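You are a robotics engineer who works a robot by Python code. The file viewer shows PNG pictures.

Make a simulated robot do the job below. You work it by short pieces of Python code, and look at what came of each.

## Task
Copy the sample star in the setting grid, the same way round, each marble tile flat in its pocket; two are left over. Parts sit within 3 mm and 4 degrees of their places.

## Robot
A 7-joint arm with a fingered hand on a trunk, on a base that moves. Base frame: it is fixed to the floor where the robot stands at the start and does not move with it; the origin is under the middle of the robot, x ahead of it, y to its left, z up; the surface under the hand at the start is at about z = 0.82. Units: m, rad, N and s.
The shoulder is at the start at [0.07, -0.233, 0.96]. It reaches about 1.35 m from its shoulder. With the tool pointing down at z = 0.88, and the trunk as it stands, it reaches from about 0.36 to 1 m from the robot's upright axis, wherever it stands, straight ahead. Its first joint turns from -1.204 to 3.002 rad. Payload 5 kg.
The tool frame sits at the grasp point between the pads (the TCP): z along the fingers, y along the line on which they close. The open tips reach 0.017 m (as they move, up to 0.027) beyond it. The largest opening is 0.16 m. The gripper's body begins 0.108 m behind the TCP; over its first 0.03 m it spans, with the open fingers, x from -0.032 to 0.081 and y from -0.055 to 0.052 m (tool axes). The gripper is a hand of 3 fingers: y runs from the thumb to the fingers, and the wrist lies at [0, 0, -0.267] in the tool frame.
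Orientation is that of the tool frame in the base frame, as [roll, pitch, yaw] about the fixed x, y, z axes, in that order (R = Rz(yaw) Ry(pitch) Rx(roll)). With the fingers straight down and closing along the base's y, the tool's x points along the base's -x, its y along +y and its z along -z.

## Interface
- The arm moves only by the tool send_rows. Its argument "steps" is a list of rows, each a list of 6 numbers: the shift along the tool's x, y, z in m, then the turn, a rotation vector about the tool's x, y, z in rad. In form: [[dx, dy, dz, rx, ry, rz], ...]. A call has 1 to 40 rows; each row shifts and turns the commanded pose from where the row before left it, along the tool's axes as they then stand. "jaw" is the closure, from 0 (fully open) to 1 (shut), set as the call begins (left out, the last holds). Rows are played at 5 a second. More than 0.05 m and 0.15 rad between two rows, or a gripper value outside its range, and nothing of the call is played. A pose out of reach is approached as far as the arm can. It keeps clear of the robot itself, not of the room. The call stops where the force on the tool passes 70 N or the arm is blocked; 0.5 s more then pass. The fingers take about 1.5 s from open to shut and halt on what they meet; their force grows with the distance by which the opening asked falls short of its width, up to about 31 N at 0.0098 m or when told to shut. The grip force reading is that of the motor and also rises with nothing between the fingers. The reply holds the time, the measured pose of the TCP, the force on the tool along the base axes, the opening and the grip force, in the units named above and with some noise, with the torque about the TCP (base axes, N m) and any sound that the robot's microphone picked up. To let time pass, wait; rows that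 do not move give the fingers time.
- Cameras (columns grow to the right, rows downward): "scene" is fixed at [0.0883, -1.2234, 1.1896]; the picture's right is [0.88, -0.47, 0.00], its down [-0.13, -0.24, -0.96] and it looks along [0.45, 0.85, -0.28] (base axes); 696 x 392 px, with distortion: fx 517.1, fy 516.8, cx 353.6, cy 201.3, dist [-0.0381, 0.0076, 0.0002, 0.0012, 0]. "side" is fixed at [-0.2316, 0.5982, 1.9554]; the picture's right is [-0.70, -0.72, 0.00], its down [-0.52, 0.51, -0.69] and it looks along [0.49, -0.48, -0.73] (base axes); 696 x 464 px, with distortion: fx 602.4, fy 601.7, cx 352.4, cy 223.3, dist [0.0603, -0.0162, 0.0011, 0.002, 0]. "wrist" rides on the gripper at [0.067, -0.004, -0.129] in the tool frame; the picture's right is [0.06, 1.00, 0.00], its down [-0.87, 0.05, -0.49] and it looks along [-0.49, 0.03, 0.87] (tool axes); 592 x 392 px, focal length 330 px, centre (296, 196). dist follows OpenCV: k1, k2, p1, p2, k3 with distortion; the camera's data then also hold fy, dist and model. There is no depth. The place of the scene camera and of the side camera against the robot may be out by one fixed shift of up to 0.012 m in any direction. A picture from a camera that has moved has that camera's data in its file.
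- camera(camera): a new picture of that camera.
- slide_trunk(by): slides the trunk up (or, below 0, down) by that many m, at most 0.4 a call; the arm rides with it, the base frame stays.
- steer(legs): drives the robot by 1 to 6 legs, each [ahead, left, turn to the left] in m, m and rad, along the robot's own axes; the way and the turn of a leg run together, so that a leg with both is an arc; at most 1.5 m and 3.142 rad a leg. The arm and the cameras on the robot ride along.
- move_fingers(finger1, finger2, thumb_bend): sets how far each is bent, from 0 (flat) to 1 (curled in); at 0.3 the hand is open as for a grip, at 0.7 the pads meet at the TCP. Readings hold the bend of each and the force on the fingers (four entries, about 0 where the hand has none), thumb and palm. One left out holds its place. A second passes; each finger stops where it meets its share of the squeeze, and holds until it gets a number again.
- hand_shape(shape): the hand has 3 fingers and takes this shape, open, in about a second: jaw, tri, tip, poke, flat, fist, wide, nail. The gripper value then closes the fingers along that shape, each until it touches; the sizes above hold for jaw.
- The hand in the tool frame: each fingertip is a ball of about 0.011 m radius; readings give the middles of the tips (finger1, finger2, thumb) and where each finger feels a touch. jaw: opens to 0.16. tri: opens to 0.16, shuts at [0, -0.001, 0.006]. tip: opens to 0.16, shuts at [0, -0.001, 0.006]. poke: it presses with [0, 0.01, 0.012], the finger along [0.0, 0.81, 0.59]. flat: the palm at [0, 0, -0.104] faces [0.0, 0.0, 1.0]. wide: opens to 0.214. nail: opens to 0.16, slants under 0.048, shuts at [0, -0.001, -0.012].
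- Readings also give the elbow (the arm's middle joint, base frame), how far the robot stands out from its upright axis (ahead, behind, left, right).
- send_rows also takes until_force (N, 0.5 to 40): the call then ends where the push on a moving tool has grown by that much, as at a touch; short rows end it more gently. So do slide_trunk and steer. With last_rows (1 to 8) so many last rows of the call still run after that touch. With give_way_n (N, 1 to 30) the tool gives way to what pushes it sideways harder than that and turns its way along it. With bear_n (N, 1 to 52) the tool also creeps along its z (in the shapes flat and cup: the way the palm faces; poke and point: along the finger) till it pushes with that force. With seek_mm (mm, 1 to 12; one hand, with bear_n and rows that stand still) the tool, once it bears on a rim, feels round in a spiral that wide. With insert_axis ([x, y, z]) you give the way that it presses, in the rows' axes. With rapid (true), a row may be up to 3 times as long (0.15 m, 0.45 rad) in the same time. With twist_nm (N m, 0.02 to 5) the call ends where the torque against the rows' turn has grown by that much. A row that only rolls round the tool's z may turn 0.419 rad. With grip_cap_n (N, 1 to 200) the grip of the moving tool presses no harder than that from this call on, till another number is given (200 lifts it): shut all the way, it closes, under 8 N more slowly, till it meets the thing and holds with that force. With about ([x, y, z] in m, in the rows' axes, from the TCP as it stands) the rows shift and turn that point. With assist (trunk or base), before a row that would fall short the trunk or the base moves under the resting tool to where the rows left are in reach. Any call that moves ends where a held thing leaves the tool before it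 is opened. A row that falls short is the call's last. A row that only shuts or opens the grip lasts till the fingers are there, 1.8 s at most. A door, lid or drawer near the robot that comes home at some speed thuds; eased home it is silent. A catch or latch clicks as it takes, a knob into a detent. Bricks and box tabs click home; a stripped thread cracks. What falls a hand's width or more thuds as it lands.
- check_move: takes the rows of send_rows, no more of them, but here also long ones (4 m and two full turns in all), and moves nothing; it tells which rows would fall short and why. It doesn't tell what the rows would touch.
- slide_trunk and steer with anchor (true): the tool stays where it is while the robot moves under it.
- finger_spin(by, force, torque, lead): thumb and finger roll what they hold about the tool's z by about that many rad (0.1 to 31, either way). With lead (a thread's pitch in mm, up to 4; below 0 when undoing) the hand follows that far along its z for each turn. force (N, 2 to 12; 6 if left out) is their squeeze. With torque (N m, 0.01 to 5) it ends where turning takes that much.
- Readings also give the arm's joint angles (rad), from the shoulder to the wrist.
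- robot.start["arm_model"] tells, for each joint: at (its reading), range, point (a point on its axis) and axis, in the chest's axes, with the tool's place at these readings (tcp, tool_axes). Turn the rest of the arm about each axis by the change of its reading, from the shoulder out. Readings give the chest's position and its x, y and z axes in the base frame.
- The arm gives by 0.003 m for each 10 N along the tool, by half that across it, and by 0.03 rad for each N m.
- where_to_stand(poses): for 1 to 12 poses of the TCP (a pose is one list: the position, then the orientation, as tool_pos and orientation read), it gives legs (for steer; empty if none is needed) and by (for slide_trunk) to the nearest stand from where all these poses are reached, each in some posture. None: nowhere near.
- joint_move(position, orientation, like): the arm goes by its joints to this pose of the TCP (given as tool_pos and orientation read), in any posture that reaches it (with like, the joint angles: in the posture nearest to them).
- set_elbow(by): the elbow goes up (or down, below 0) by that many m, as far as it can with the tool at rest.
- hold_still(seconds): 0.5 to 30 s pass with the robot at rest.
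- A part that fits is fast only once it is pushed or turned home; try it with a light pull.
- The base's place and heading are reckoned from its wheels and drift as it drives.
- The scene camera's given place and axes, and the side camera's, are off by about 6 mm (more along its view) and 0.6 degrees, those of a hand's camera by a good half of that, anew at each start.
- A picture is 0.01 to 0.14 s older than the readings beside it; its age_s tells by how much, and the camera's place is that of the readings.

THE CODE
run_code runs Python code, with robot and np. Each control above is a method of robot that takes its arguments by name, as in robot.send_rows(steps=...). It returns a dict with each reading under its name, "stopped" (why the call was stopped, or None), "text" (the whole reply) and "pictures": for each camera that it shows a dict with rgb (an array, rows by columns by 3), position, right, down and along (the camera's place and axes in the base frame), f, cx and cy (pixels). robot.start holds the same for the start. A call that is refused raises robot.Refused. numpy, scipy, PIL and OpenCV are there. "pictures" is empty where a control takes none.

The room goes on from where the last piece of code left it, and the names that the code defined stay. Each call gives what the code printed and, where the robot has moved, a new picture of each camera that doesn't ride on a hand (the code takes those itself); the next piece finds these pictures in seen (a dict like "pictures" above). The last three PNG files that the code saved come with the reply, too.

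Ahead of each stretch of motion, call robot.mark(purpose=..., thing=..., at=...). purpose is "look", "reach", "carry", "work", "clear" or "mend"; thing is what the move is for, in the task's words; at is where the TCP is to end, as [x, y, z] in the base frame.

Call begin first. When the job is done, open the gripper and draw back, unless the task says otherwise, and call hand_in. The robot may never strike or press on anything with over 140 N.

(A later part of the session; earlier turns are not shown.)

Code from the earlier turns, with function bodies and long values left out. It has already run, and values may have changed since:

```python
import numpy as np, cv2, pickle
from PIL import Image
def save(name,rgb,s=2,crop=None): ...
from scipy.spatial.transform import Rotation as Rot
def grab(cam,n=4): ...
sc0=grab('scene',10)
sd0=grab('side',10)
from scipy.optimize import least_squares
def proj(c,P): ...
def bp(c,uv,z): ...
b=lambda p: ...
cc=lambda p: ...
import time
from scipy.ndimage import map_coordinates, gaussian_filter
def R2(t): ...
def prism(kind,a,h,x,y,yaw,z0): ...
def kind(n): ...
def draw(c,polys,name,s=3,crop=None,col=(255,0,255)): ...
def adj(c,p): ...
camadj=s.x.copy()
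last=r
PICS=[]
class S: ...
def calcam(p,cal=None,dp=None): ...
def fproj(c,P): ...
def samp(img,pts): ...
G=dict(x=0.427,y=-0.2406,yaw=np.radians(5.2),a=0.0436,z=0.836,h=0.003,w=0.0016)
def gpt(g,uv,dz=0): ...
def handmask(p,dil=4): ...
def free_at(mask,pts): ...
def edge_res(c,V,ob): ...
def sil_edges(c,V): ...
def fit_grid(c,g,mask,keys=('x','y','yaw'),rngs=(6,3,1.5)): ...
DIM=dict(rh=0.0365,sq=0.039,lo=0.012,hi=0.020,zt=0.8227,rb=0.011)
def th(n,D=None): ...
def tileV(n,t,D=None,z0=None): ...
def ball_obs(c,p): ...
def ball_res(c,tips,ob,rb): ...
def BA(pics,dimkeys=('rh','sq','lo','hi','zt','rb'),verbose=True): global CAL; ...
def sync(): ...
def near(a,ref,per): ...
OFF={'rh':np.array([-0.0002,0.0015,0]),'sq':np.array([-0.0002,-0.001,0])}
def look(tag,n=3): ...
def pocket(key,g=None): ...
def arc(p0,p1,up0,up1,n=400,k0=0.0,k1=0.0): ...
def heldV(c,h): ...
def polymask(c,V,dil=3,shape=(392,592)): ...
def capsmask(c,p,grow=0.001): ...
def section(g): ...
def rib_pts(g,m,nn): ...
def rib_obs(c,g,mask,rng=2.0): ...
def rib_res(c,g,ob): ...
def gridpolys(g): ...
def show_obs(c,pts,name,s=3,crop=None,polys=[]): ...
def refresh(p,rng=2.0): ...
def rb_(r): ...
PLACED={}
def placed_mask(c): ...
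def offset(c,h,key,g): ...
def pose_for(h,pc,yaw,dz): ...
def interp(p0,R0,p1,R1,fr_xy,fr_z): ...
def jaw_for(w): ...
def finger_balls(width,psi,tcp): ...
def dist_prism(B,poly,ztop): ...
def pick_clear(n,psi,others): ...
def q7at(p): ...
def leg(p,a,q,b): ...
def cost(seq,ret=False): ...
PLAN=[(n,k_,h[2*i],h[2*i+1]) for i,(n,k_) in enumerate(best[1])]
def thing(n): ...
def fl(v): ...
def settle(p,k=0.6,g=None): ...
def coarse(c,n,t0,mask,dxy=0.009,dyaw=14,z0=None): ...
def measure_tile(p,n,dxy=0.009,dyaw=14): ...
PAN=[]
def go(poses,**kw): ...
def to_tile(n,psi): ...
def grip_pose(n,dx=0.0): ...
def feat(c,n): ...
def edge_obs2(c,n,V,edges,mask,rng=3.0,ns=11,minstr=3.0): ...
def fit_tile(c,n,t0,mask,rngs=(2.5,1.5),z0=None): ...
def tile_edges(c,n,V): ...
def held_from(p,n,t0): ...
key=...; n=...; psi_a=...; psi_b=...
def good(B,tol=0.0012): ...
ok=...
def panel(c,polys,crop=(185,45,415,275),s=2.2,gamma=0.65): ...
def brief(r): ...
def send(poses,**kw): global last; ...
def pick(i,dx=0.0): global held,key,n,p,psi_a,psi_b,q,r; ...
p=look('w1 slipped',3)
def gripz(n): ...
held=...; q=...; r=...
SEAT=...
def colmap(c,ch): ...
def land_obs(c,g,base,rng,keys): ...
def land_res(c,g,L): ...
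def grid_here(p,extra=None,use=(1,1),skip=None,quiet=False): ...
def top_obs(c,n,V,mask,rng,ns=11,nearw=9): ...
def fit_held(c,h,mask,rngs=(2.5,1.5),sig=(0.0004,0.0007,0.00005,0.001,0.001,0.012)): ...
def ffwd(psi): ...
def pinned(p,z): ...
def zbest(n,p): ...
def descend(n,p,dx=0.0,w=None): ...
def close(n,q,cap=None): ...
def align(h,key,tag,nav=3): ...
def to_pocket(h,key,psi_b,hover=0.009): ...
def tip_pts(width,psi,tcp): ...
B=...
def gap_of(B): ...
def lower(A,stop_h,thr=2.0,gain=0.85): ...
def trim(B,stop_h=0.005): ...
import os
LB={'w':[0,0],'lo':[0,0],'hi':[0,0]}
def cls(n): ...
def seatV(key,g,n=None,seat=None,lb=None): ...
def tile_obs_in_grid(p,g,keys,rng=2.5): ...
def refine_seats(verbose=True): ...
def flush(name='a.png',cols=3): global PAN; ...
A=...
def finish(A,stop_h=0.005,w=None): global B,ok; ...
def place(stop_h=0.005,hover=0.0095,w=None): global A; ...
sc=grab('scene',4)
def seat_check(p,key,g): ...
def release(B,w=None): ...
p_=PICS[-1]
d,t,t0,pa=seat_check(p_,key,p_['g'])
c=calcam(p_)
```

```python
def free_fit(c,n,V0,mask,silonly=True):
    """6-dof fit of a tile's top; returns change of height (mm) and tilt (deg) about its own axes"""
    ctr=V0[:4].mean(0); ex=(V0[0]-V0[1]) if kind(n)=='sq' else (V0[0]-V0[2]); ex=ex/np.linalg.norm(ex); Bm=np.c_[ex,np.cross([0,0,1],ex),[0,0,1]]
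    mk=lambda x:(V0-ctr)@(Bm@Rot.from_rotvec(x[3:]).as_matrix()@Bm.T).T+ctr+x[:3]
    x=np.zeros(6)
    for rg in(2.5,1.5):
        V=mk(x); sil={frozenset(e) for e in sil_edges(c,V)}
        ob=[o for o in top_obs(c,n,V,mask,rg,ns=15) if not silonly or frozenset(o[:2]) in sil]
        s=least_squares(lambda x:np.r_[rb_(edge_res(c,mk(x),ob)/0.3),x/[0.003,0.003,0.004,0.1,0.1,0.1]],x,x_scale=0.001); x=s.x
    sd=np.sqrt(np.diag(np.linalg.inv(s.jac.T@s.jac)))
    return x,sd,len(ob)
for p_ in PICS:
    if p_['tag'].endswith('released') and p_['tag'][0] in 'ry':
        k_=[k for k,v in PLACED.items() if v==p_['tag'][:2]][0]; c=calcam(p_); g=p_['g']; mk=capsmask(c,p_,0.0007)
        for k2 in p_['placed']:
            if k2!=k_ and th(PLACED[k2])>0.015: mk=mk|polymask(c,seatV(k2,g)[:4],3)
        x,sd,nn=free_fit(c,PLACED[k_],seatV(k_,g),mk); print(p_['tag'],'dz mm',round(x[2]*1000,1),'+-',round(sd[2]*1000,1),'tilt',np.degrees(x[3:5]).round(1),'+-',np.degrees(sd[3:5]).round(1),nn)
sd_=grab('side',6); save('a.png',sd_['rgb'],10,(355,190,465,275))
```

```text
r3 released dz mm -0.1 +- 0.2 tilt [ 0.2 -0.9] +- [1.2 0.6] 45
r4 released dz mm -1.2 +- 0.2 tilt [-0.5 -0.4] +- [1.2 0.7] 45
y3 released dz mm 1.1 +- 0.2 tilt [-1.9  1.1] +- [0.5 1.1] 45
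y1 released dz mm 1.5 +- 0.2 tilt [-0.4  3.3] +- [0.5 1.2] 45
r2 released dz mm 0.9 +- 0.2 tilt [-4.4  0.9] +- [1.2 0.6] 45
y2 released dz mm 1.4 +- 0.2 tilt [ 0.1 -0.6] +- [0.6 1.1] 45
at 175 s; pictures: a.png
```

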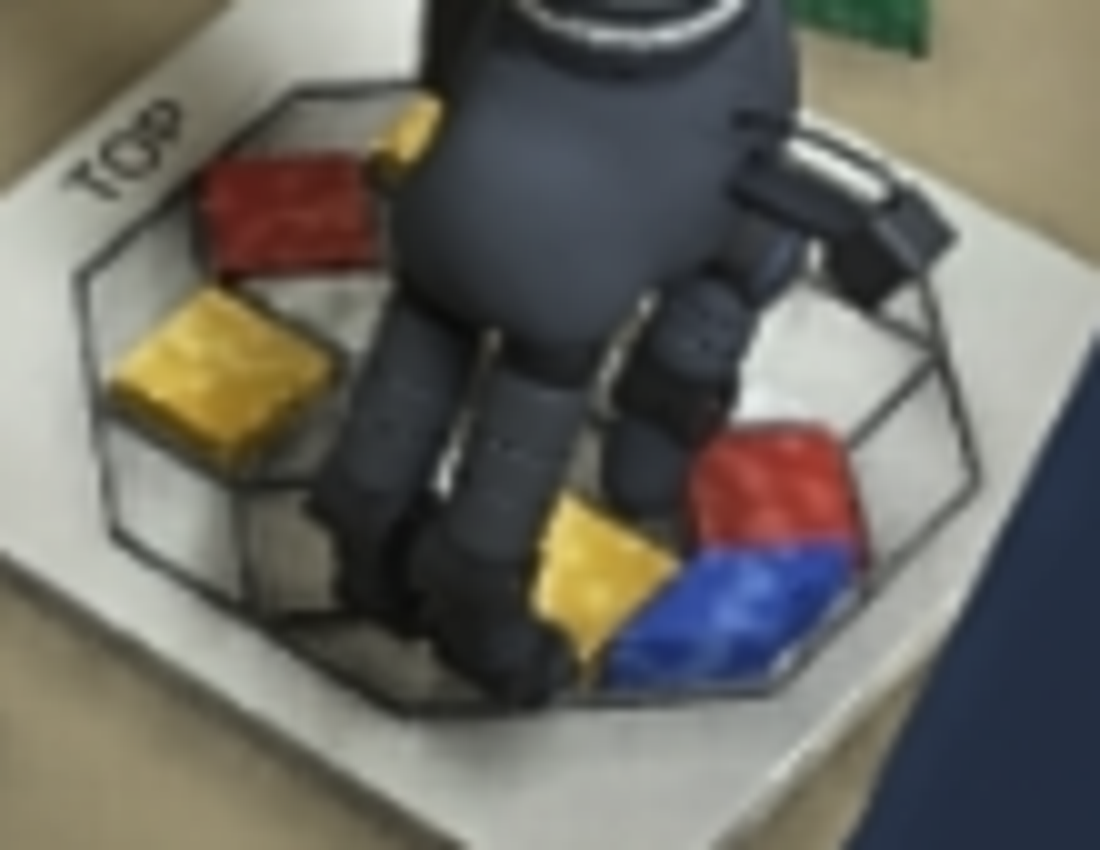

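```python
def undist(p):
    K=np.array([[p['f'],0,p['cx']],[0,p['fy'],p['cy']],[0,0,1]]); K2=K.copy(); K2[1,1]=p['f']
    m1,m2=cv2.initUndistortRectifyMap(K,np.array(p['dist'],float),None,K2,p['rgb'].shape[1::-1],cv2.CV_32FC1)
    d={k:p[k] for k in('position','right','down','along','f','cx','cy')}; d['rgb']=np.clip(cv2.remap(p['rgb'].astype(np.float32),m1,m2,cv2.INTER_LANCZOS4),0,255); return d
FIX={}
def reg_fixed(name,p0,guess):
    c0=undist(p0); x=np.array(guess,float); m=np.zeros(c0['rgb'].shape[:2],bool)
    if name=='side': m[:,424:]=True
    cen=gpt(G,[0,0])[0]; uv=b((783,453)) if name=='scene' else cc((608,966))
    s=least_squares(lambda x:np.r_[(proj(adj(p0,x),cen)[0]-uv+[0,1])/0.3,(x-guess)/0.004],x,x_scale=0.001); x=s.x; x1=x.copy()
    for rg in(2,1.5,1.2):
        ob=np.array(rib_obs(adj(c0,x),G,m,rg))
        s=least_squares(lambda x:np.r_[rb_(rib_res(adj(c0,x),G,ob)/0.3),(x-x1)/0.006],x,x_scale=0.001); x=s.x
    FIX[name]=x; print(name,x.round(4),len(ob),np.median(np.abs(rib_res(adj(c0,x),G,ob))).round(2))
reg_fixed('scene',sc0,camadj[6:12]); reg_fixed('side',sd0,camadj[:6])
def fixed_view(name,nav=10): return adj(undist(grab(name,nav)),FIX[name])
def nomV(k_): 
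    pc,pa=pocket(k_); s_=SEAT.get(k_,np.zeros(3)); xy=pc[:2]+R2(pa)@s_[:2]; n_=PLACED[k_]
    return prism(kind(n_),{'rh':0.0379,'sq':0.04}[kind(n_)],0.012 if th(n_)<0.015 else 0.0208,xy[0],xy[1],pa+s_[2],G['z'])
cs=fixed_view('scene'); d=dict(cs); d['rgb']=np.clip(cs['rgb']/255,0,1)**0.75*255
draw(d,[],'a.png',13,(215,195,335,245)); draw(d,[(nomV(k_)[:4],None) for k_ in PLACED],'b.png',13,(215,195,335,245))
Image.fromarray(np.vstack([np.array(Image.open('a.png')),np.array(Image.open('b.png'))])).save('a.png'); os.remove('b.png')
def multiview():
    views=[p for p in PICS if p['tag'].endswith('released') and 'g' in p]
    for k_ in PLACED:
        data=[]
        for p in views:
            if k_ not in p['placed']: continue
            c=calcam(p); g=p['g']; base=capsmask(c,p)
            for k2 in p['placed']:
                if k2!=k_ and th(PLACED[k2])>th(PLACED[k_])+0.003: base=base|polymask(c,seatV(k2,g),2)
            L=land_obs(c,g,base,3.5,[k_])
            if len(L): data.append((c,g,L))
        pc,pa=pocket(k_); top=seatV(k_,G)[:4].mean(0)
        def f(x):
            r=[]
            for c,g,L in data:
                P=gpt(G,L[:,:2]); P[:,2]+=L[:,2]; P=(P-top)@Rot.from_rotvec(x[3:]).as_matrix().T+top+x[:3]
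                uv=(P[:,:2]-[G['x'],G['y']])@R2(-G['yaw']).T/G['a']; r.append(land_res(c,g,np.c_[uv,P[:,2]-G['z'],L[:,3:]]))
            return np.r_[rb_(np.concatenate(r)/0.5),x/[0.002,0.002,0.003,0.08,0.08,0.04]]
        s=least_squares(f,np.zeros(6),x_scale=0.001); sd=np.sqrt(np.diag(np.linalg.inv(s.jac.T@s.jac))); x=s.x
        off=R2(-pa)@(top[:2]+x[:2]-pc[:2])
        print(k_,PLACED[k_],'views',len(data),'off',(off*1000).round(1),'dz',round(x[2]*1000,1),'+-',round(sd[2]*1000,1),'tilt',np.degrees(x[3:5]).round(1),'+-',np.degrees(sd[3:5]).round(1))
multiview()
```

```text
scene [-0.      0.0057 -0.0064 -0.0121  0.0044 -0.0116] 252 0.09
side [ 0.0047 -0.0083 -0.0053 -0.0018 -0.0024 -0.0012] 240 0.11
('in', 0) w2 views 10 off [-0.3 -0.4] dz 0.0 +- 0.1 tilt [-0.8 -0.7] +- [1.1 0.5]
('out', 3) b4 views 5 off [-0.8  0.3] dz -0.4 +- 0.1 tilt [1.4 0.8] +- [0.6 1.3]
('in', 4) w3 views 7 off [ 1.1 -0.5] dz -0.2 +- 0.1 tilt [-0.5 -0.7] +- [1.  0.9]
('in', 2) w1 views 7 off [0.1 0.3] dz 0.0 +- 0.1 tilt [-0.7  0.1] +- [0.9 1.1]
('in', 6) w4 views 6 off [0.  0.2] dz 0.2 +- 0.1 tilt [-0.2  0.2] +- [1.  1.8]
('sq', 6) r3 views 3 off [1.2 0.4] dz 0.2 +- 0.2 tilt [-0.3  1.2] +- [0.8 1.1]
('sq', 4) r4 views 2 off [-0.9 -0.8] dz 1.5 +- 0.4 tilt [-0.8  1.8] +- [1.9 1.9]
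('sq', 1) y3 views 4 off [-0.5 -1. ] dz 0.0 +- 0.2 tilt [0.6 0.3] +- [1.1 0.7]
('sq', 7) y1 views 2 off [2.5 0.7] dz 2.5 +- 0.4 tilt [-1.9 13. ] +- [1.1 1.9]
('sq', 0) r2 views 2 off [-1.   1.3] dz 0.1 +- 0.3 tilt [-1.8 -1.5] +- [1.  1.4]
('sq', 3) y2 views 1 off [1.1 0.3] dz 3.7 +- 0.5 tilt [-0.1  2.4] +- [1.5 2.8]
at 175 s; pictures: a.png
```

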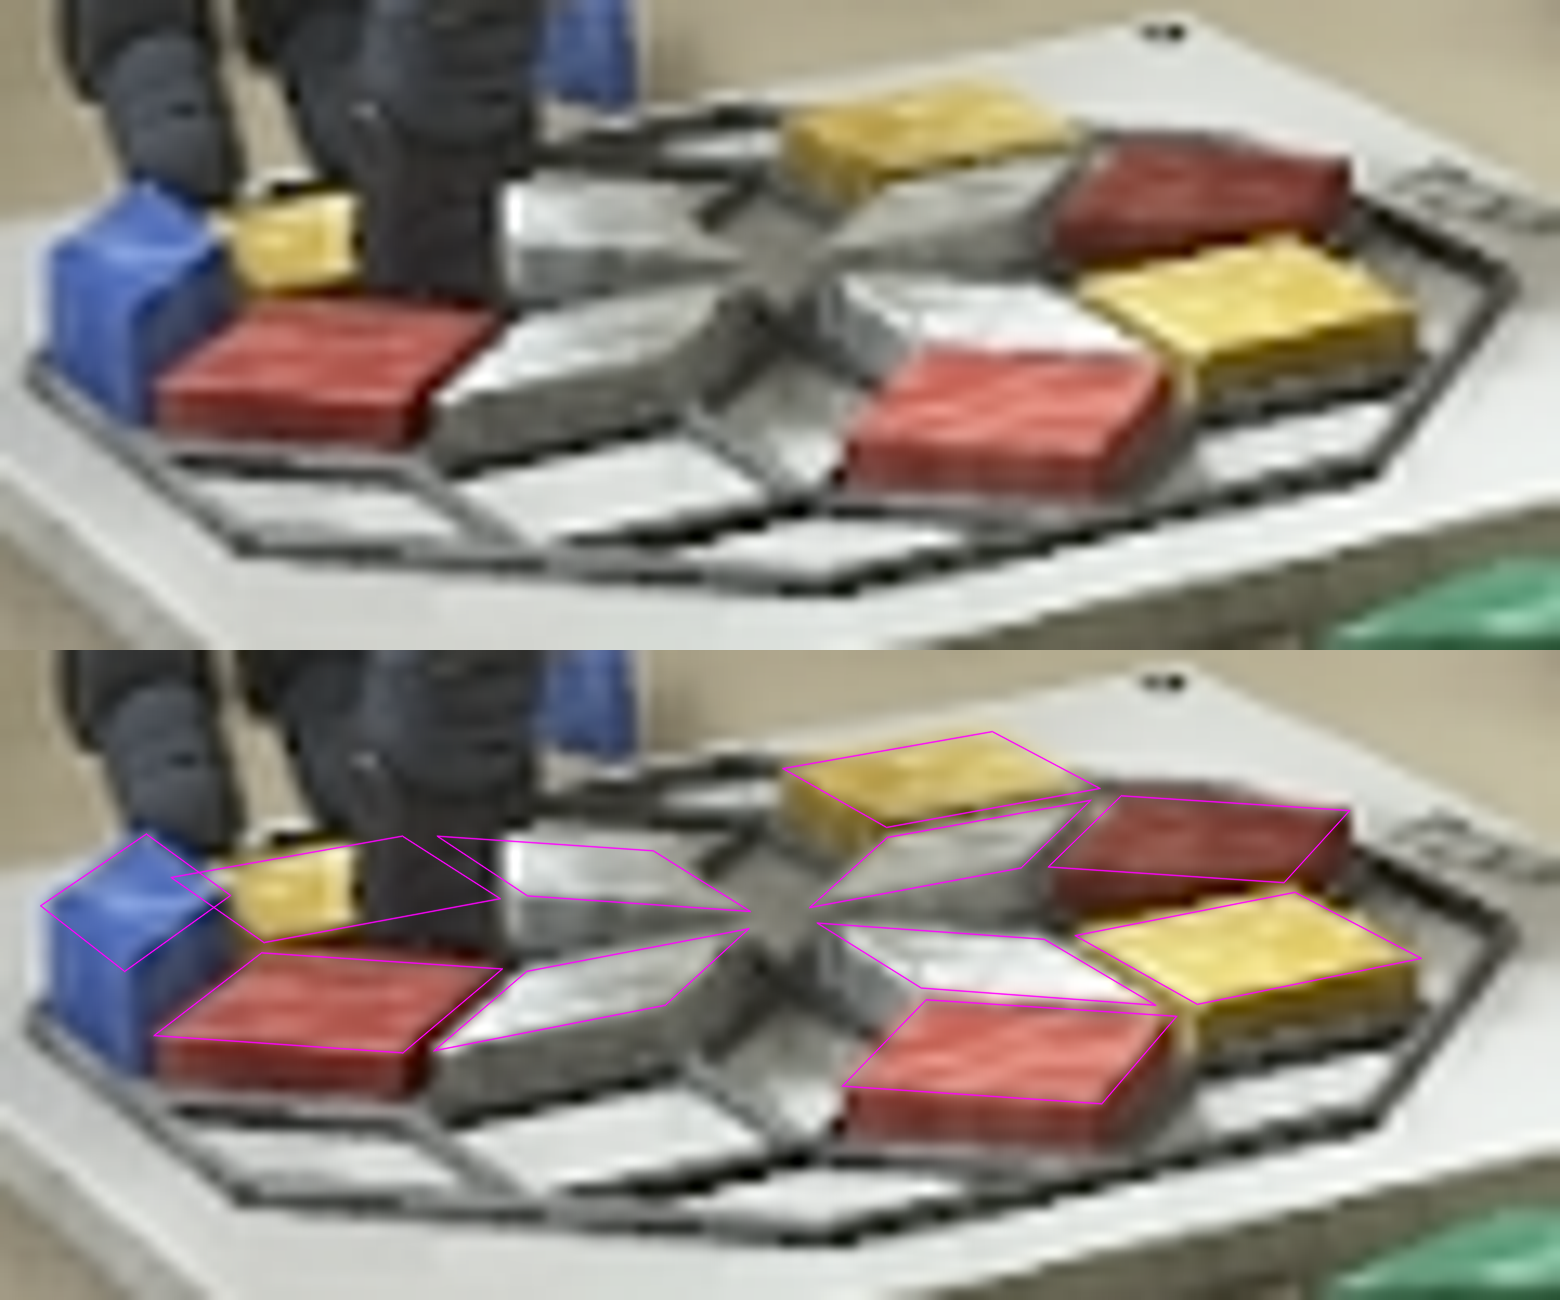

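```python
def flatcheck(name='b.png',both=False):
    cs=fixed_view('scene',6); d=dict(cs); d['rgb']=np.clip(cs['rgb']/255,0,1)**0.7*255
    draw(d,[(nomV(k_)[:4],None) for k_ in PLACED],name,11,(213,192,337,246))
    if both:
        A_=np.array(Image.open(name)); draw(d,[],name,11,(213,192,337,246)); Image.fromarray(np.vstack([np.array(Image.open(name)),A_])).save(name)
try:
    pick(10,dx=-0.0016); assert abs(held['yaw'])<2.5,'twisted'; flatcheck(); place(w=0.0425,hover=0.0098)
finally: flush()
```

```text
== r1 ('sq', 2)
t177.9 pos [0.5048 0.1862 0.8692] psi 31.2 F [-0.4, -0.3, -0.7] w 0.042 gf 0.2 qm 0.28 q7 1.021 stop 
   cmd-cam [-1.4  1.9 -1.4] 13 rows
  r1: moved [ 0.5 -0.3] mm 1.2 deg; n 44 rms 0.53
t180.7 pos [0.5031 0.1886 0.8383] psi 32.5 F [-0.1, 0.2, 0.8] w 0.0518 gf 0.2 qm 0.32 q7 0.977 stop stopped in row 11: the force on the tool chan
  r1: moved [-1.8  0.3] mm -0.3 deg; n 44 rms 0.39
  tile in tool mm [-1.3 -0.3 19.3] yaw -0.3
t182.1 pos [0.5022 0.1883 0.8385] psi 32.5 F [-0.7, -0.3, 1.8] w 0.0366 gf 7.0 qm 0.31 q7 0.979 stop 
   ff [3.8, 3.1, 0.0, 0.0, 7.8, 0.0] touch [[0.0162, 0.0222, 0.0093], [-0.015, 0.0197, 0.0059], [-0.0001, -0.023, 0.0089]] mean F [0.25, -0.42, 3.09]
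  held mm [-2.1 -1.  19.3] yaw -0.7 n 34 rms 0.34
t185.4 pos [ 0.4196 -0.1668  0.8621] psi 50.7 F [-0.8, 0.7, -0.6] w 0.0361 gf 6.8 qm 0.38 q7 0.379 stop 
   ff [2.8, 3.2, 0.0, 0.0, 6.1, 0.0] 14 rows; fed [-0.7 -0.4  0. ]
  in hand shift [ 0.29 -0.36] turn 0.15 n 34 med 0.32
  grid d [-1.57 -0.26 -0.66  0.12] ribs 26 0.13 tiles 47 0.52
  to go: xy [ 0.76 -0.14] (pocket axes [-0.67 -0.37]) height 9.3 turn 0.23 tilt [0.15 0.19]
t186.5 pos [ 0.4204 -0.1684  0.8575] psi 51.3 F [0.0, 0.7, 0.0] w 0.0361 gf 6.4 qm 0.39 q7 0.36 stop 
   ff [2.8, 3.3, 0.0, 0.1, 6.1, 0.1]
  in hand shift [ 0.29 -0.17] turn 0.04 n 34 med 0.28
  grid d [-0.69  0.48  1.53 -0.5 ] ribs 28 0.16 tiles 41 0.53
  to go: xy [-0.55  1.17] (pocket axes [ 1.17 -0.55]) height 5.7 turn -0.19 tilt [0.15 0.11]
  worst side 1.24
t187.1 pos [ 0.4206 -0.1662  0.8584] psi 51.3 F [0.0, 0.0, -0.9] w 0.0361 gf 7.1 qm 0.39 q7 0.361 stop 
  in hand shift [0.29 0.06] turn 0.18 n 33 med 0.34
  grid d [-0.85 -0.06  0.03  0.91] ribs 25 0.12 tiles 42 0.48
  to go: xy [ 0.28 -0.17] (pocket axes [-0.32 -0.05]) height 5.5 turn -0.31 tilt [0.15 0.13]
  worst side 0.43
t188.1 pos [ 0.4206 -0.1663  0.8586] psi 51.3 F [-0.6, -0.2, -0.6] w 0.0421 gf 0.1 qm 0.39 q7 0.361 stop 
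   ff [0.0, 0.0, 0.0, 0.0, 0.0, 0.1]
  grid d [-0.89 -0.09 -0.42  0.91] ribs 30 0.14 tiles 44 0.47
  SEATED? r1 in ('sq', 2): off [1.01 0.16] mm, 0.03 deg, n 44 rms 0.43
at 188 s; pictures: scene, side, b.png, a.png
```

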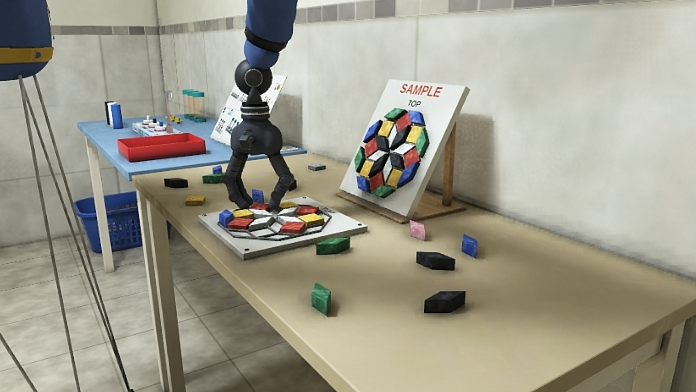

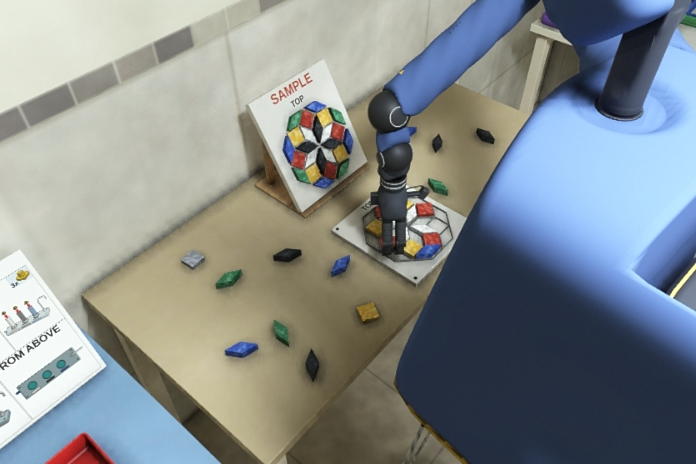

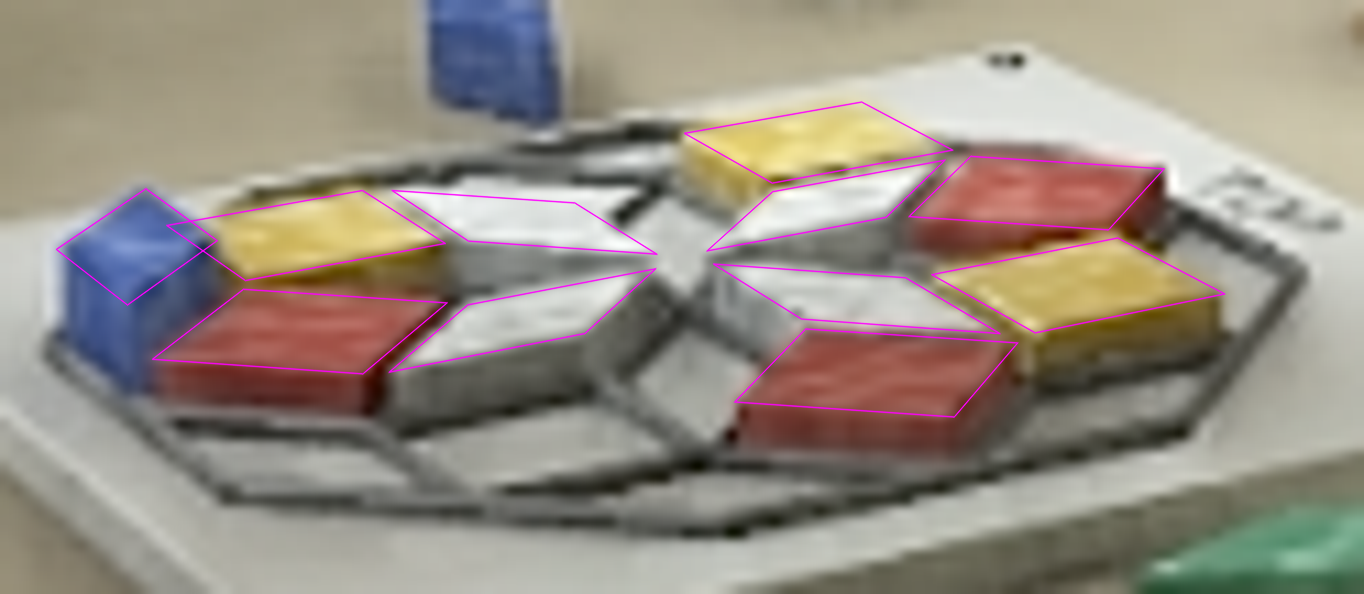

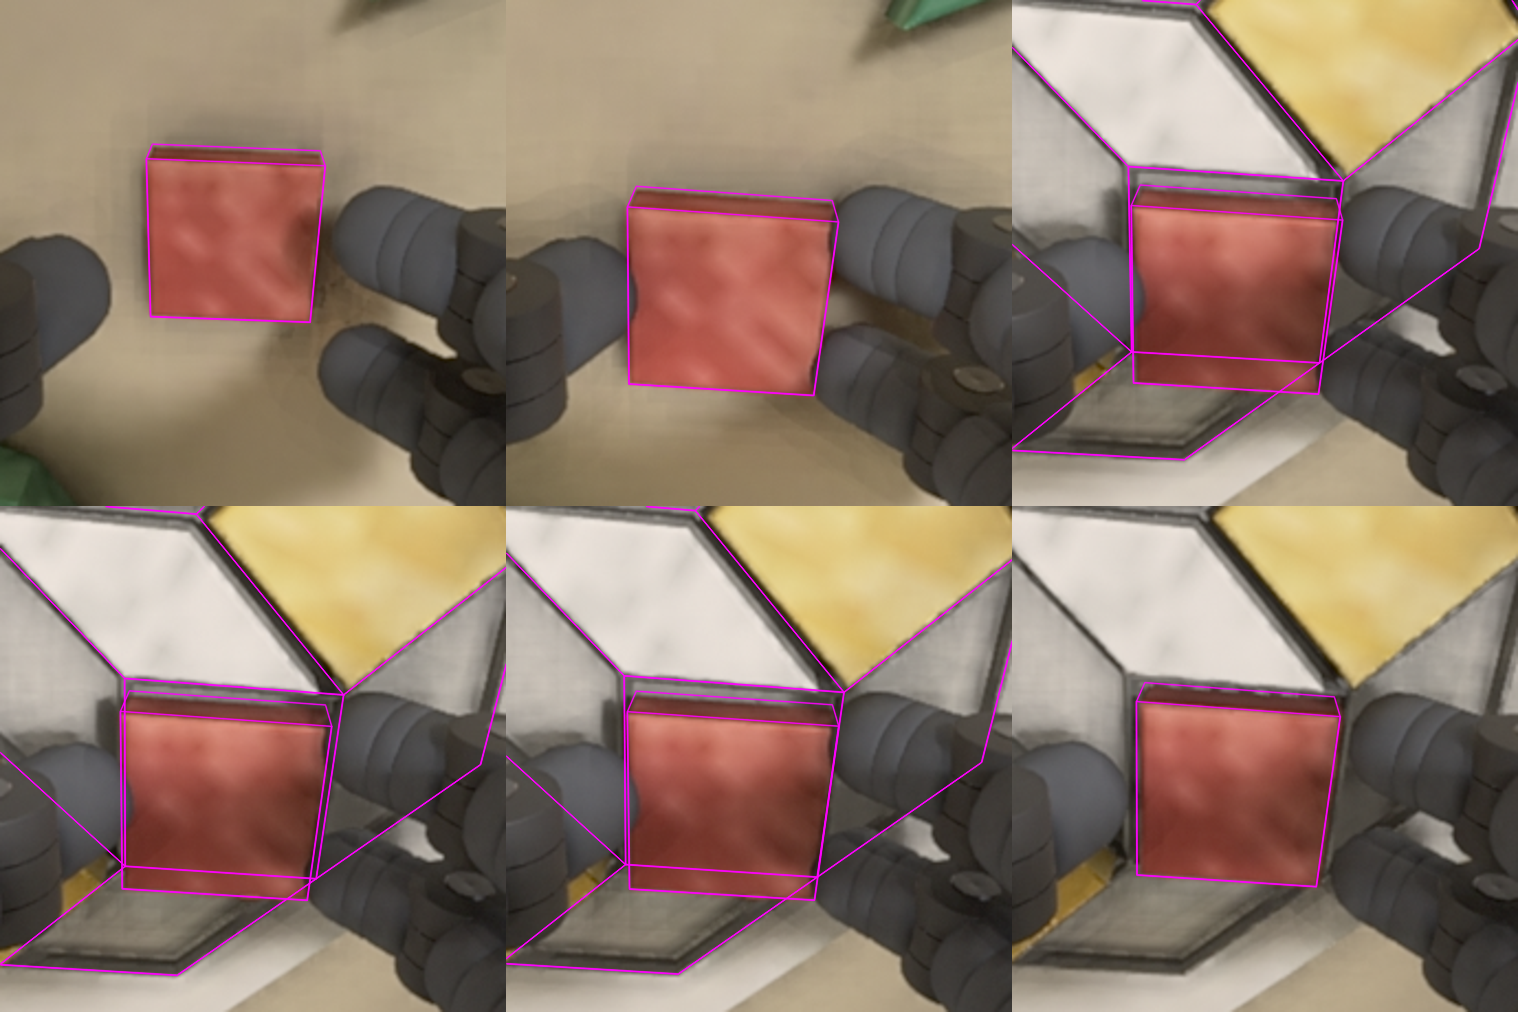

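```python
def flush(name='a.png',cols=3,keep=None):
    global PAN
    if not PAN: return
    if keep and len(PAN)>=6: PAN=[PAN[i] for i in keep]
    if len(PAN)>6: PAN=[PAN[0]]+PAN[-5:]
    while len(PAN)%cols and len(PAN)>cols: PAN.append(np.zeros_like(PAN[0]))
    Image.fromarray(np.vstack([np.hstack(PAN[i:i+cols]) for i in range(0,len(PAN),cols)])).save(name); PAN=[]
try:
    pick(11,dx=0.0028); assert abs(held['yaw'])<2.5,'twisted'; place(w=0.0425,hover=0.0098)
finally: flush(keep=(2,-2,-1))
```

```text
== y4 ('sq', 5)
t190.4 pos [0.3166 0.0082 0.8675] psi 66.2 F [0.5, -0.4, -0.1] w 0.0422 gf 0.0 qm 0.26 q7 0.62 stop 
   cmd-cam [-0.4  0.8  0.9] 9 rows
  y4: moved [0.5 1.5] mm -0.0 deg; n 44 rms 0.45
t193.0 pos [0.3176 0.0151 0.839 ] psi 66.2 F [-0.6, 0.0, 1.6] w 0.0521 gf 0.0 qm 0.31 q7 0.579 stop stopped in row 10: the force on the tool chan
  y4: moved [0.  0.2] mm -1.0 deg; n 44 rms 0.46
  tile in tool mm [ 2.8 -1.2 19.3] yaw -0.7
t195.3 pos [0.3181 0.0155 0.839 ] psi 66.2 F [0.0, 0.2, -0.3] w 0.0352 gf 6.8 qm 0.31 q7 0.579 stop 
   ff [3.2, 3.9, 0.0, 0.0, 6.3, 0.1] touch [[0.015, 0.0205, 0.0073], [-0.0156, 0.0203, 0.0085], [0.0002, -0.0197, 0.0071]] mean F [-0.18, -0.09, -0.06]
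  held mm [ 3.4 -1.8 19.3] yaw -0.4 n 33 rms 0.43
t198.5 pos [ 0.3789 -0.2975  0.8597] psi 95.8 F [-0.3, 0.2, -0.1] w 0.0352 gf 7.2 qm 0.35 q7 -0.691 stop 
   ff [3.2, 3.1, 0.0, 0.0, 6.1, 0.1] 13 rows; fed [-0.1  1.1  0. ]
  in hand shift [-0.73  0.5 ] turn 0.14 n 32 med 0.35
  grid d [-0.04  0.42 -2.6  -0.27] ribs 25 0.14 tiles 83 0.53
  to go: xy [-1.6 -0.3] (pocket axes [ 0.16 -1.62]) height 7.2 turn -0.28 tilt [-0.28  0.14]
t199.5 pos [ 0.3783 -0.2972  0.8595] psi 95.8 F [0.1, 0.1, -1.0] w 0.0352 gf 7.1 qm 0.35 q7 -0.689 stop 
   ff [3.1, 3.1, 0.1, 0.0, 6.1, 0.1]
  in hand shift [-0.64  0.46] turn 0.76 n 32 med 0.35
  grid d [-0.93  0.59 -1.79  0.06] ribs 27 0.19 tiles 83 0.62
  to go: xy [ 0.15 -0.6 ] (pocket axes [0.62 0.1 ]) height 6.7 turn -0.91 tilt [-0.21  0.13]
  worst side 0.93
t200.5 pos [ 0.3782 -0.2972  0.8597] psi 95.8 F [-0.5, -0.1, -0.4] w 0.042 gf 0.1 qm 0.35 q7 -0.689 stop 
   ff [0.0, 0.0, 0.0, 0.1, 0.1, 0.1]
  grid d [-0.85  0.54 -1.7   0.05] ribs 28 0.16 tiles 83 0.6
  SEATED? y4 in ('sq', 5): off [-0.67  0.7 ] mm, 0.31 deg, n 41 rms 0.67
at 201 s; pictures: scene, side, a.png
```

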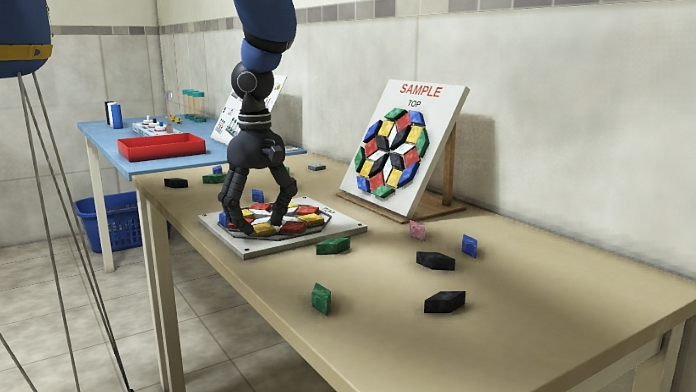

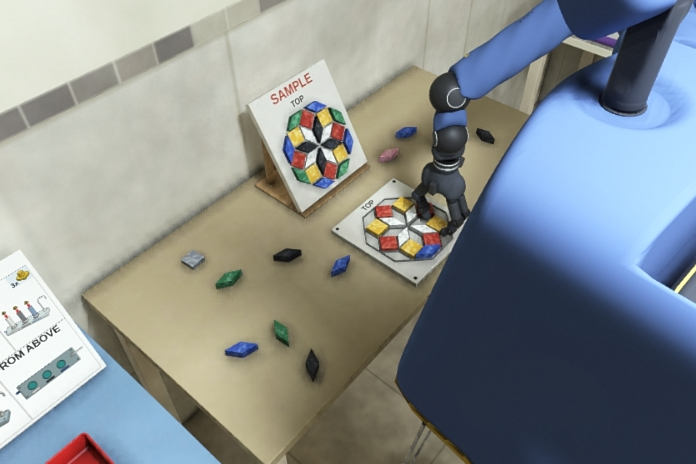

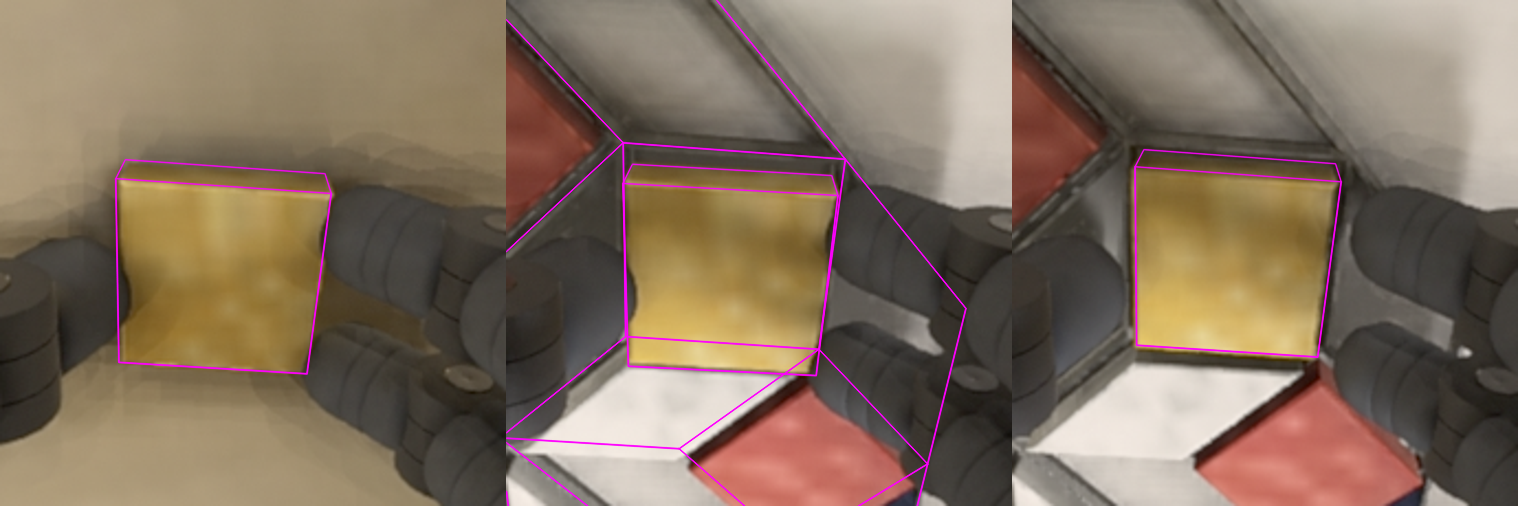

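```python
LB['hi']=np.array(LB['hi'])-[0.0208-DIM['hi'],0]; DIM['hi']=0.0208
def gripz(n): return 0.8390 if th(n)<0.015 else 0.8471
def pick(i,dx=0.0):
    global n,key,psi_a,psi_b,p,q,held,r
    n,key,psi_a,psi_b=PLAN[i]; print('==',n,key)
    p,k_,e=to_tile(n,psi_a)
    assert k_>14 and e<0.75,'tile fit'
    grab_it(dx)
def grab_it(dx=0.0):
    global q,held,r
    q,rel=descend(n,p,dx)
    o=OFF[kind(n)]+[dx,0,0]
    assert abs(rel[0]-o[0])<0.003 and abs(rel[1]-o[1])<0.003,'off centre'
    assert rel[2]<0.0212 if th(n)<0.015 else 0.0252<rel[2]<0.0302,'height'
    held,r=close(n,q)
    assert min(r['finger forces'][0],r['finger forces'][1])>0.5 and r['finger forces'][4]>2,'grip'
    assert abs(held['yaw'])<2.2,'twisted'
def stop_for(h): return 0.013-(h['pos'][2]-0.0193)
try:
    pick(12); flatcheck(); print('stop',stop_for(held)); place(stop_h=stop_for(held),hover=stop_for(held)+0.0047)
finally: flush()
```

```text
== g4 ('out', 4)
t203.3 pos [ 0.3713 -0.5983  0.8744] psi 78.6 F [-0.6, 0.6, -0.3] w 0.0421 gf 0.0 qm 0.42 q7 -1.056 stop 
   cmd-cam [ 0.7 -1.2  0.6] 11 rows
  g4: moved [-1.8 -0.1] mm -1.3 deg; n 44 rms 0.54
t204.9 pos [ 0.371  -0.5976  0.8471] psi 77.8 F [-0.5, -0.5, -0.9] w 0.0384 gf 0.0 qm 0.45 q7 -1.049 stop 
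  g4: moved [0.6 0.1] mm 0.7 deg; n 44 rms 0.16
  tile in tool mm [-0.2  1.  27.3] yaw 0.3
t207.3 pos [ 0.3709 -0.5994  0.8486] psi 77.8 F [0.1, -0.7, -0.7] w 0.02 gf 5.8 qm 0.45 q7 -1.051 stop 
   ff [1.5, 3.1, 0.0, 0.0, 5.0, 0.1] touch [[0.0115, 0.0112, 0.0065], [-0.0122, 0.0119, 0.007], [-0.0004, -0.0127, 0.007]] mean F [-0.01, -0.2, 0.44]
  held mm [-0.7  0.5 27.9] yaw 0.4 n 37 rms 0.28
stop 0.004370327604543535
t210.4 pos [ 0.3433 -0.2893  0.8716] psi 117.4 F [0.0, 0.7, -0.3] w 0.0193 gf 7.3 qm 0.28 q7 -1.025 stop 
   ff [1.8, 3.9, 0.1, 0.1, 5.5, 0.0] 13 rows; fed [-0.5  1.7  0. ]
  in hand shift [-0.16  0.1 ] turn 0.11 n 34 med 0.08
  grid d [-0.9   1.4  -0.16  0.23] ribs 8 0.12 tiles 48 0.53
  to go: xy [-1.44  0.37] (pocket axes [-1.  -1.1]) height 10.0 turn -0.03 tilt [0.08 0.01]
t211.8 pos [ 0.343  -0.2884  0.866 ] psi 117.4 F [0.2, -0.1, 0.6] w 0.0193 gf 7.3 qm 0.28 q7 -1.03 stop 
   ff [1.8, 4.0, 0.0, 0.0, 6.5, 0.0]
  in hand shift [-0.35  0.03] turn 0.05 n 35 med 0.18
  grid d [-1.12  1.53 -0.53 -0.97] ribs 7 0.18 tiles 48 0.63
  to go: xy [-1.34 -0.97] (pocket axes [ 0.23 -1.64]) height 4.7 turn 0.02 tilt [-0.02  0.05]
  worst side 1.61
t212.6 pos [ 0.3414 -0.2891  0.8661] psi 117.4 F [0.1, -0.9, 0.2] w 0.0197 gf 7.9 qm 0.28 q7 -1.031 stop 
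  in hand shift [-0.26  0.17] turn -0.01 n 35 med 0.09
  grid d [-0.36  1.85 -0.06  0.13] ribs 3 0.08 tiles 46 0.89
  to go: xy [0.29 0.91] (pocket axes [-0.67  0.68]) height 5.1 turn 0.07 tilt [-0.05  0.02]
  worst side 0.92
t213.7 pos [ 0.3415 -0.2891  0.866 ] psi 117.4 F [0.2, 0.4, 0.2] w 0.0293 gf 0.0 qm 0.28 q7 -1.031 stop 
   ff [0.0, 0.0, 0.0, 0.0, 0.0, 0.0]
  grid d [-0.38  1.65 -0.49  0.27] ribs 6 0.14 tiles 47 0.89
  SEATED? g4 in ('out', 4): off [-0.43 -0.24] mm, -0.17 deg, n 44 rms 0.38
at 214 s; pictures: scene, side, b.png, a.png
```

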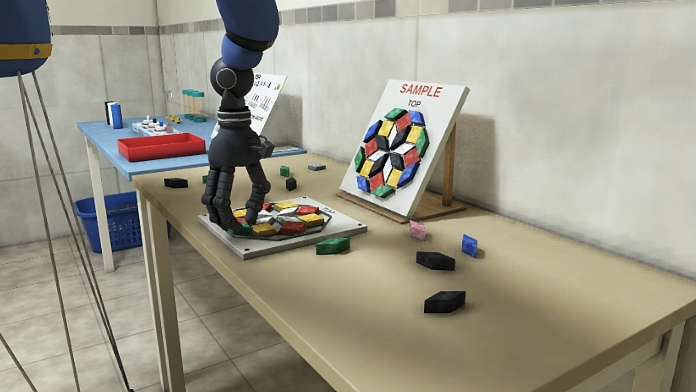

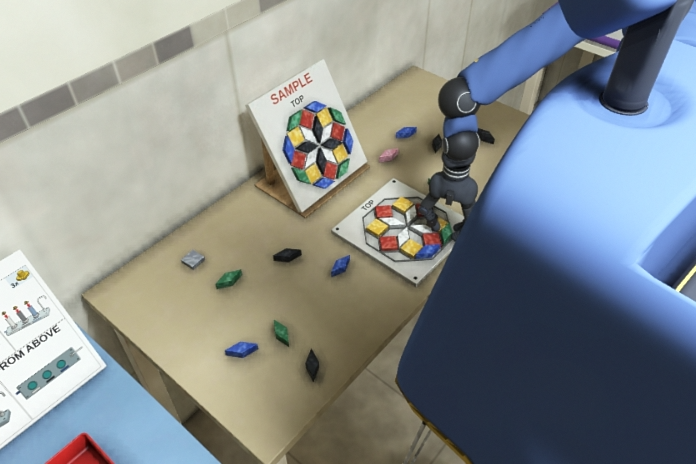

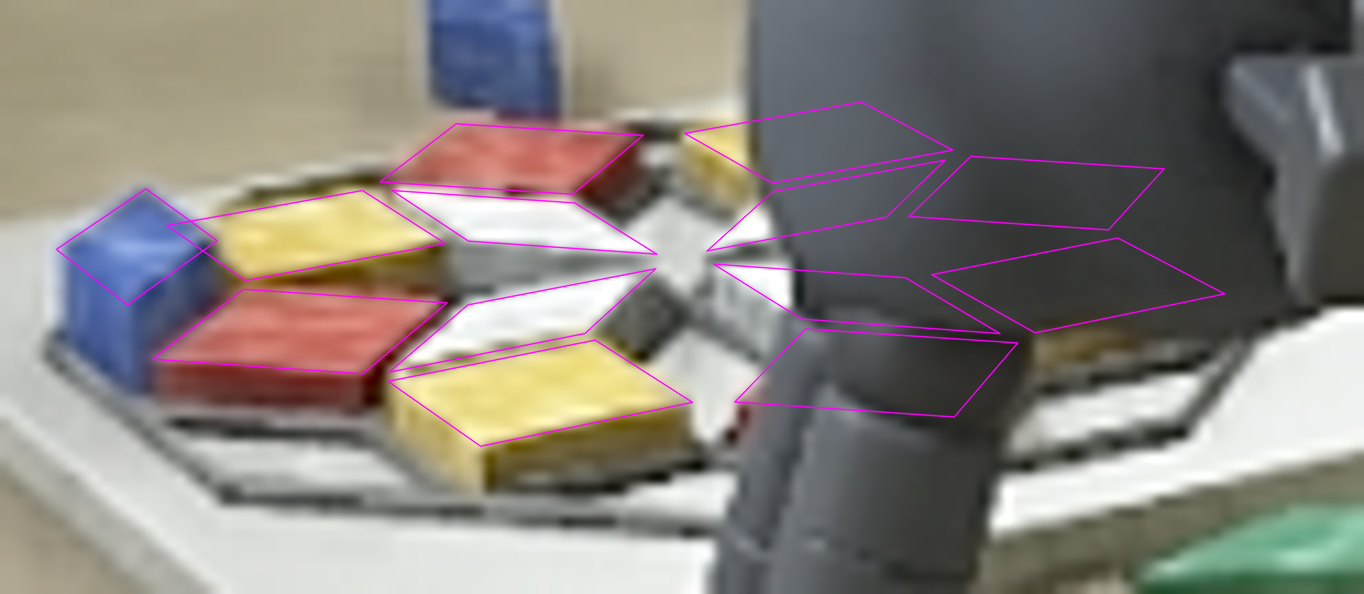

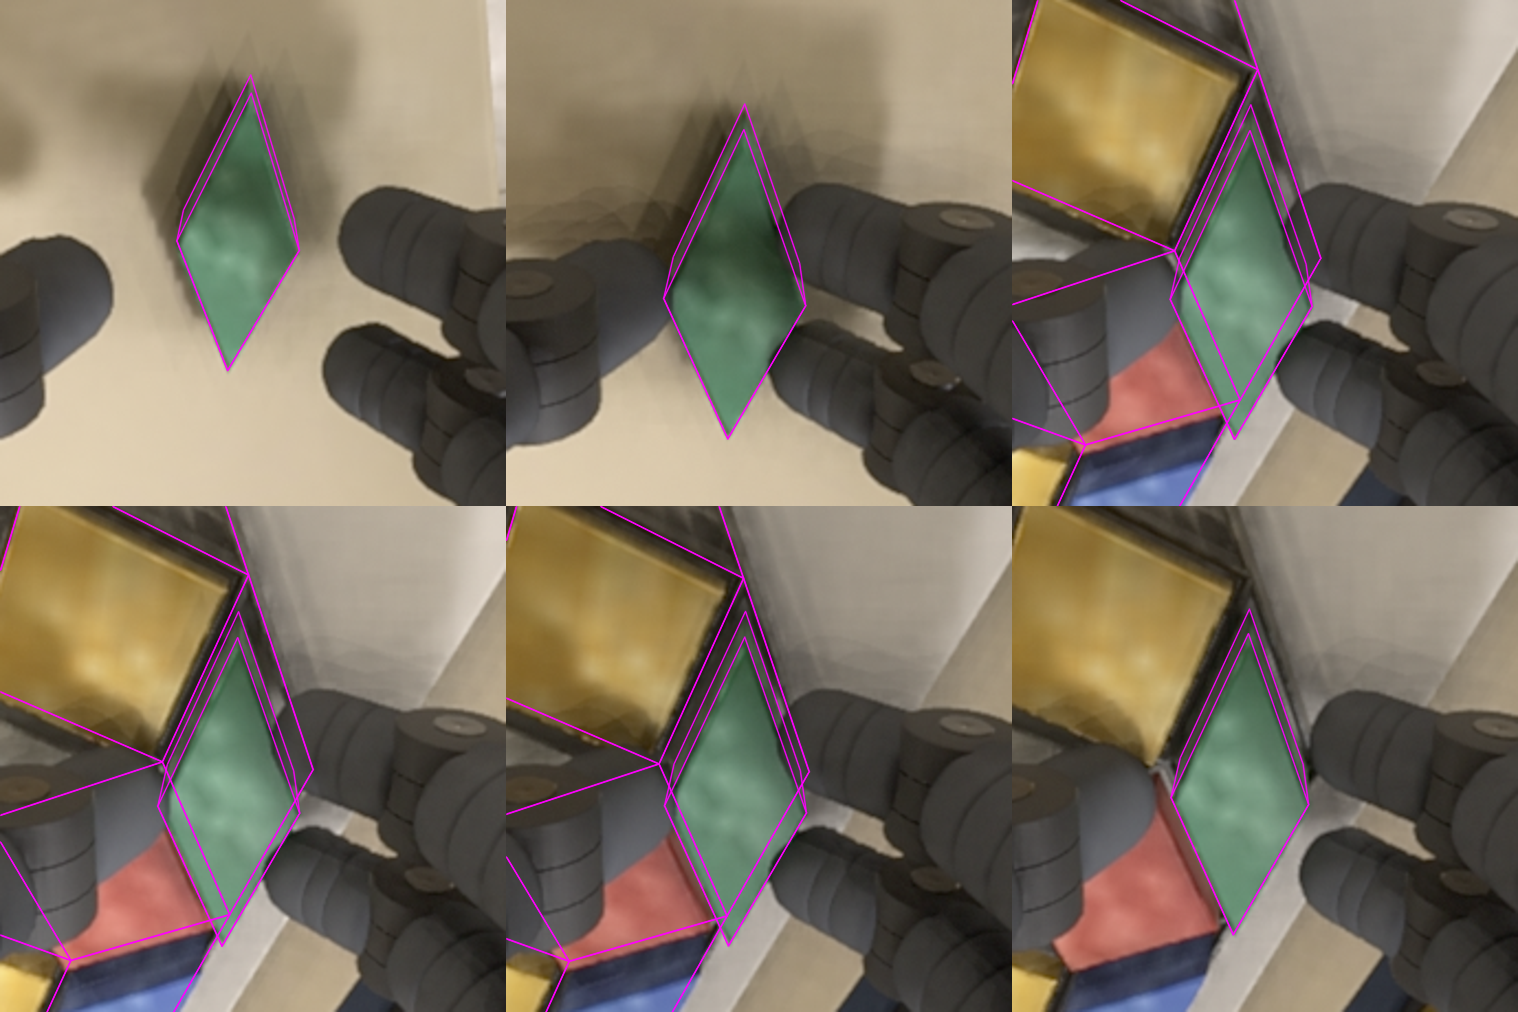

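```python
BRD=np.array([0.1385,0.1215,-0.1215,-0.1215])  # u max, v max, u min, v min
def board_corners(B_): return np.array([[B_[0],B_[1]],[B_[2],B_[1]],[B_[2],B_[3]],[B_[0],B_[3]]])
def board_obs(c,g,mask,rng,B_=None):
    C_=board_corners(BRD if B_ is None else B_)/g['a']; img=np.sqrt(c['rgb'][...,2:3]*255.0).astype(np.float32); out=[]
    for i in range(4):
        A_,B2=C_[i],C_[(i+1)%4]; inn=np.array([-(B2-A_)[1],(B2-A_)[0]]); inn/=np.linalg.norm(inn)
        for t in np.linspace(0.04,0.96,16):
            uv=A_+t*(B2-A_); P=gpt(g,np.array([uv,uv+0.01*(B2-A_),uv+0.05*inn]))
            if ((P-c['position'])@c['along']).min()<0.05 or np.linalg.norm(P[0]-c['position'])>0.3: continue
            q=fproj(c,P); d=q[1]-q[0]; d/=np.linalg.norm(d); nn=np.array([-d[1],d[0]]); nn*=-np.sign((q[2]-q[0])@nn)
            s=np.arange(-rng-1,rng+1.01,0.25); pts=q[0]+s[None,:,None]*nn+np.linspace(-3,3,7)[:,None,None]*d
            if not free_at(mask,pts[3]).all(): continue
            pr=samp(img,pts)[...,0].mean(0); gr=gaussian_filter(pr[:-4]-pr[4:],1.0); ss=s[2:-2]; k=int(np.argmax(gr))
            if k in(0,len(gr)-1) or gr[k]<8: continue
            den=gr[k-1]-2*gr[k]+gr[k+1]; x=ss[k]+(0.125*(gr[k-1]-gr[k+1])/den if den<0 else 0)
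            out.append(np.r_[uv,0,q[0]+x*nn,nn,i])
    return np.array(out).reshape(-1,8)
def pmask(p,c,g):
    m=capsmask(c,p,0.003)|handmask(p,2)
    for k_ in p.get('placed',[]): m=m|polymask(c,seatV(k_,g),2)
    return m
views=[p for p in PICS if p['tag'].endswith('released') and 'g' in p and len(p['rob'])>20]
for rg in(14,5,2.5):
    acc={i:[] for i in range(4)}
    for p_ in views:
        c=calcam(p_); g=p_['g']; L=board_obs(c,g,pmask(p_,c,g),rg)
        if not len(L): continue
        P=bp(c,L[:,3:5],g['z']); uv=(P[:,:2]-[g['x'],g['y']])@R2(-g['yaw']).T
        for i in range(4):
            v=uv[L[:,7]==i,i%2]
            if len(v)>2: acc[i].append(np.median(v))
    BRD=np.array([np.median(acc[i]) if acc[i] else BRD[i] for i in range(4)])
print(BRD); print({i:(np.array(v)*1000).round(1).tolist() for i,v in acc.items()})
```

```text
[ 0.1095 -0.006   0.0669 -0.0069]
{0: [], 1: [], 2: [], 3: [-7.2, -6.6]}
at 214 s; pictures: none, as the robot has not moved
```

```python
cS=adj(sd0,FIX['side'])
P=bp(cS,np.array([cc((80,982)),cc((521,617)),cc((672,1355))]),G['z']); uv=(P[:,:2]-[G['x'],G['y']])@R2(-G['yaw']).T; print(uv)
BRD=np.array([(uv[0,0]+uv[1,0])/2,(uv[0,1]+uv[2,1])/2,uv[2,0],uv[1,1]])
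for rg in(7,4,2.5):
    acc={i:[] for i in range(4)}
    for p_ in views:
        c=calcam(p_); g=p_['g']; L=board_obs(c,g,pmask(p_,c,g),rg)
        if not len(L): continue
        P=bp(c,L[:,3:5],g['z']); uv=(P[:,:2]-[g['x'],g['y']])@R2(-g['yaw']).T
        for i in range(4):
            v=uv[L[:,7]==i,(i+1)%2]
            if len(v)>2: acc[(i+1)%4].append(np.median(v))
    BRD=np.array([np.median(acc[i]) if acc[i] else BRD[i] for i in range(4)])
print(BRD); print({i:(np.array(v)*1000).round(1).tolist() for i,v in acc.items()})
t0=time.time(); refine_seats(); print(time.time()-t0)
```

```text
[[ 0.1415  0.1302]
 [ 0.1405 -0.1298]
 [-0.123   0.1294]]
[ 0.1431  0.1284 -0.124  -0.1285]
{0: [143.0, 142.4, 142.9, 143.7, 143.2, 143.6], 1: [128.4, 128.4, 128.4, 128.0, 128.3, 128.7, 128.5, 127.8], 2: [-124.6, -124.5, -123.6, -123.8, -123.7, -124.1], 3: [-128.5, -129.3, -129.6, -128.5, -128.3]}
{'w': [-0.3, 0.7], 'lo': [-0.68, 1.14], 'hi': [0.02, -0.16]} rms 0.73
{'in0': [-0.2, -0.4, -0.5], 'out3': [-1.2, 0.3, 0.3], 'in4': [1.1, -0.5, 0.4], 'in2': [-0.1, 0.4, -0.8], 'in6': [-0.1, 0.3, -0.8], 'sq6': [0.9, 0.0, 0.8], 'sq4': [-0.7, -0.0, -0.3], 'sq1': [-0.1, -0.9, -0.3], 'sq7': [0.7, 0.6, 0.6], 'sq0': [-1.2, 0.6, -0.3], 'sq3': [-0.5, 0.4, 0.5], 'sq2': [0.9, 0.3, -0.5], 'sq5': [-1.3, 0.5, 0.5], 'out4': [-1.4, 0.2, -0.3]}
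24.247881174087524
at 214 s; pictures: none, as the robot has not moved
```

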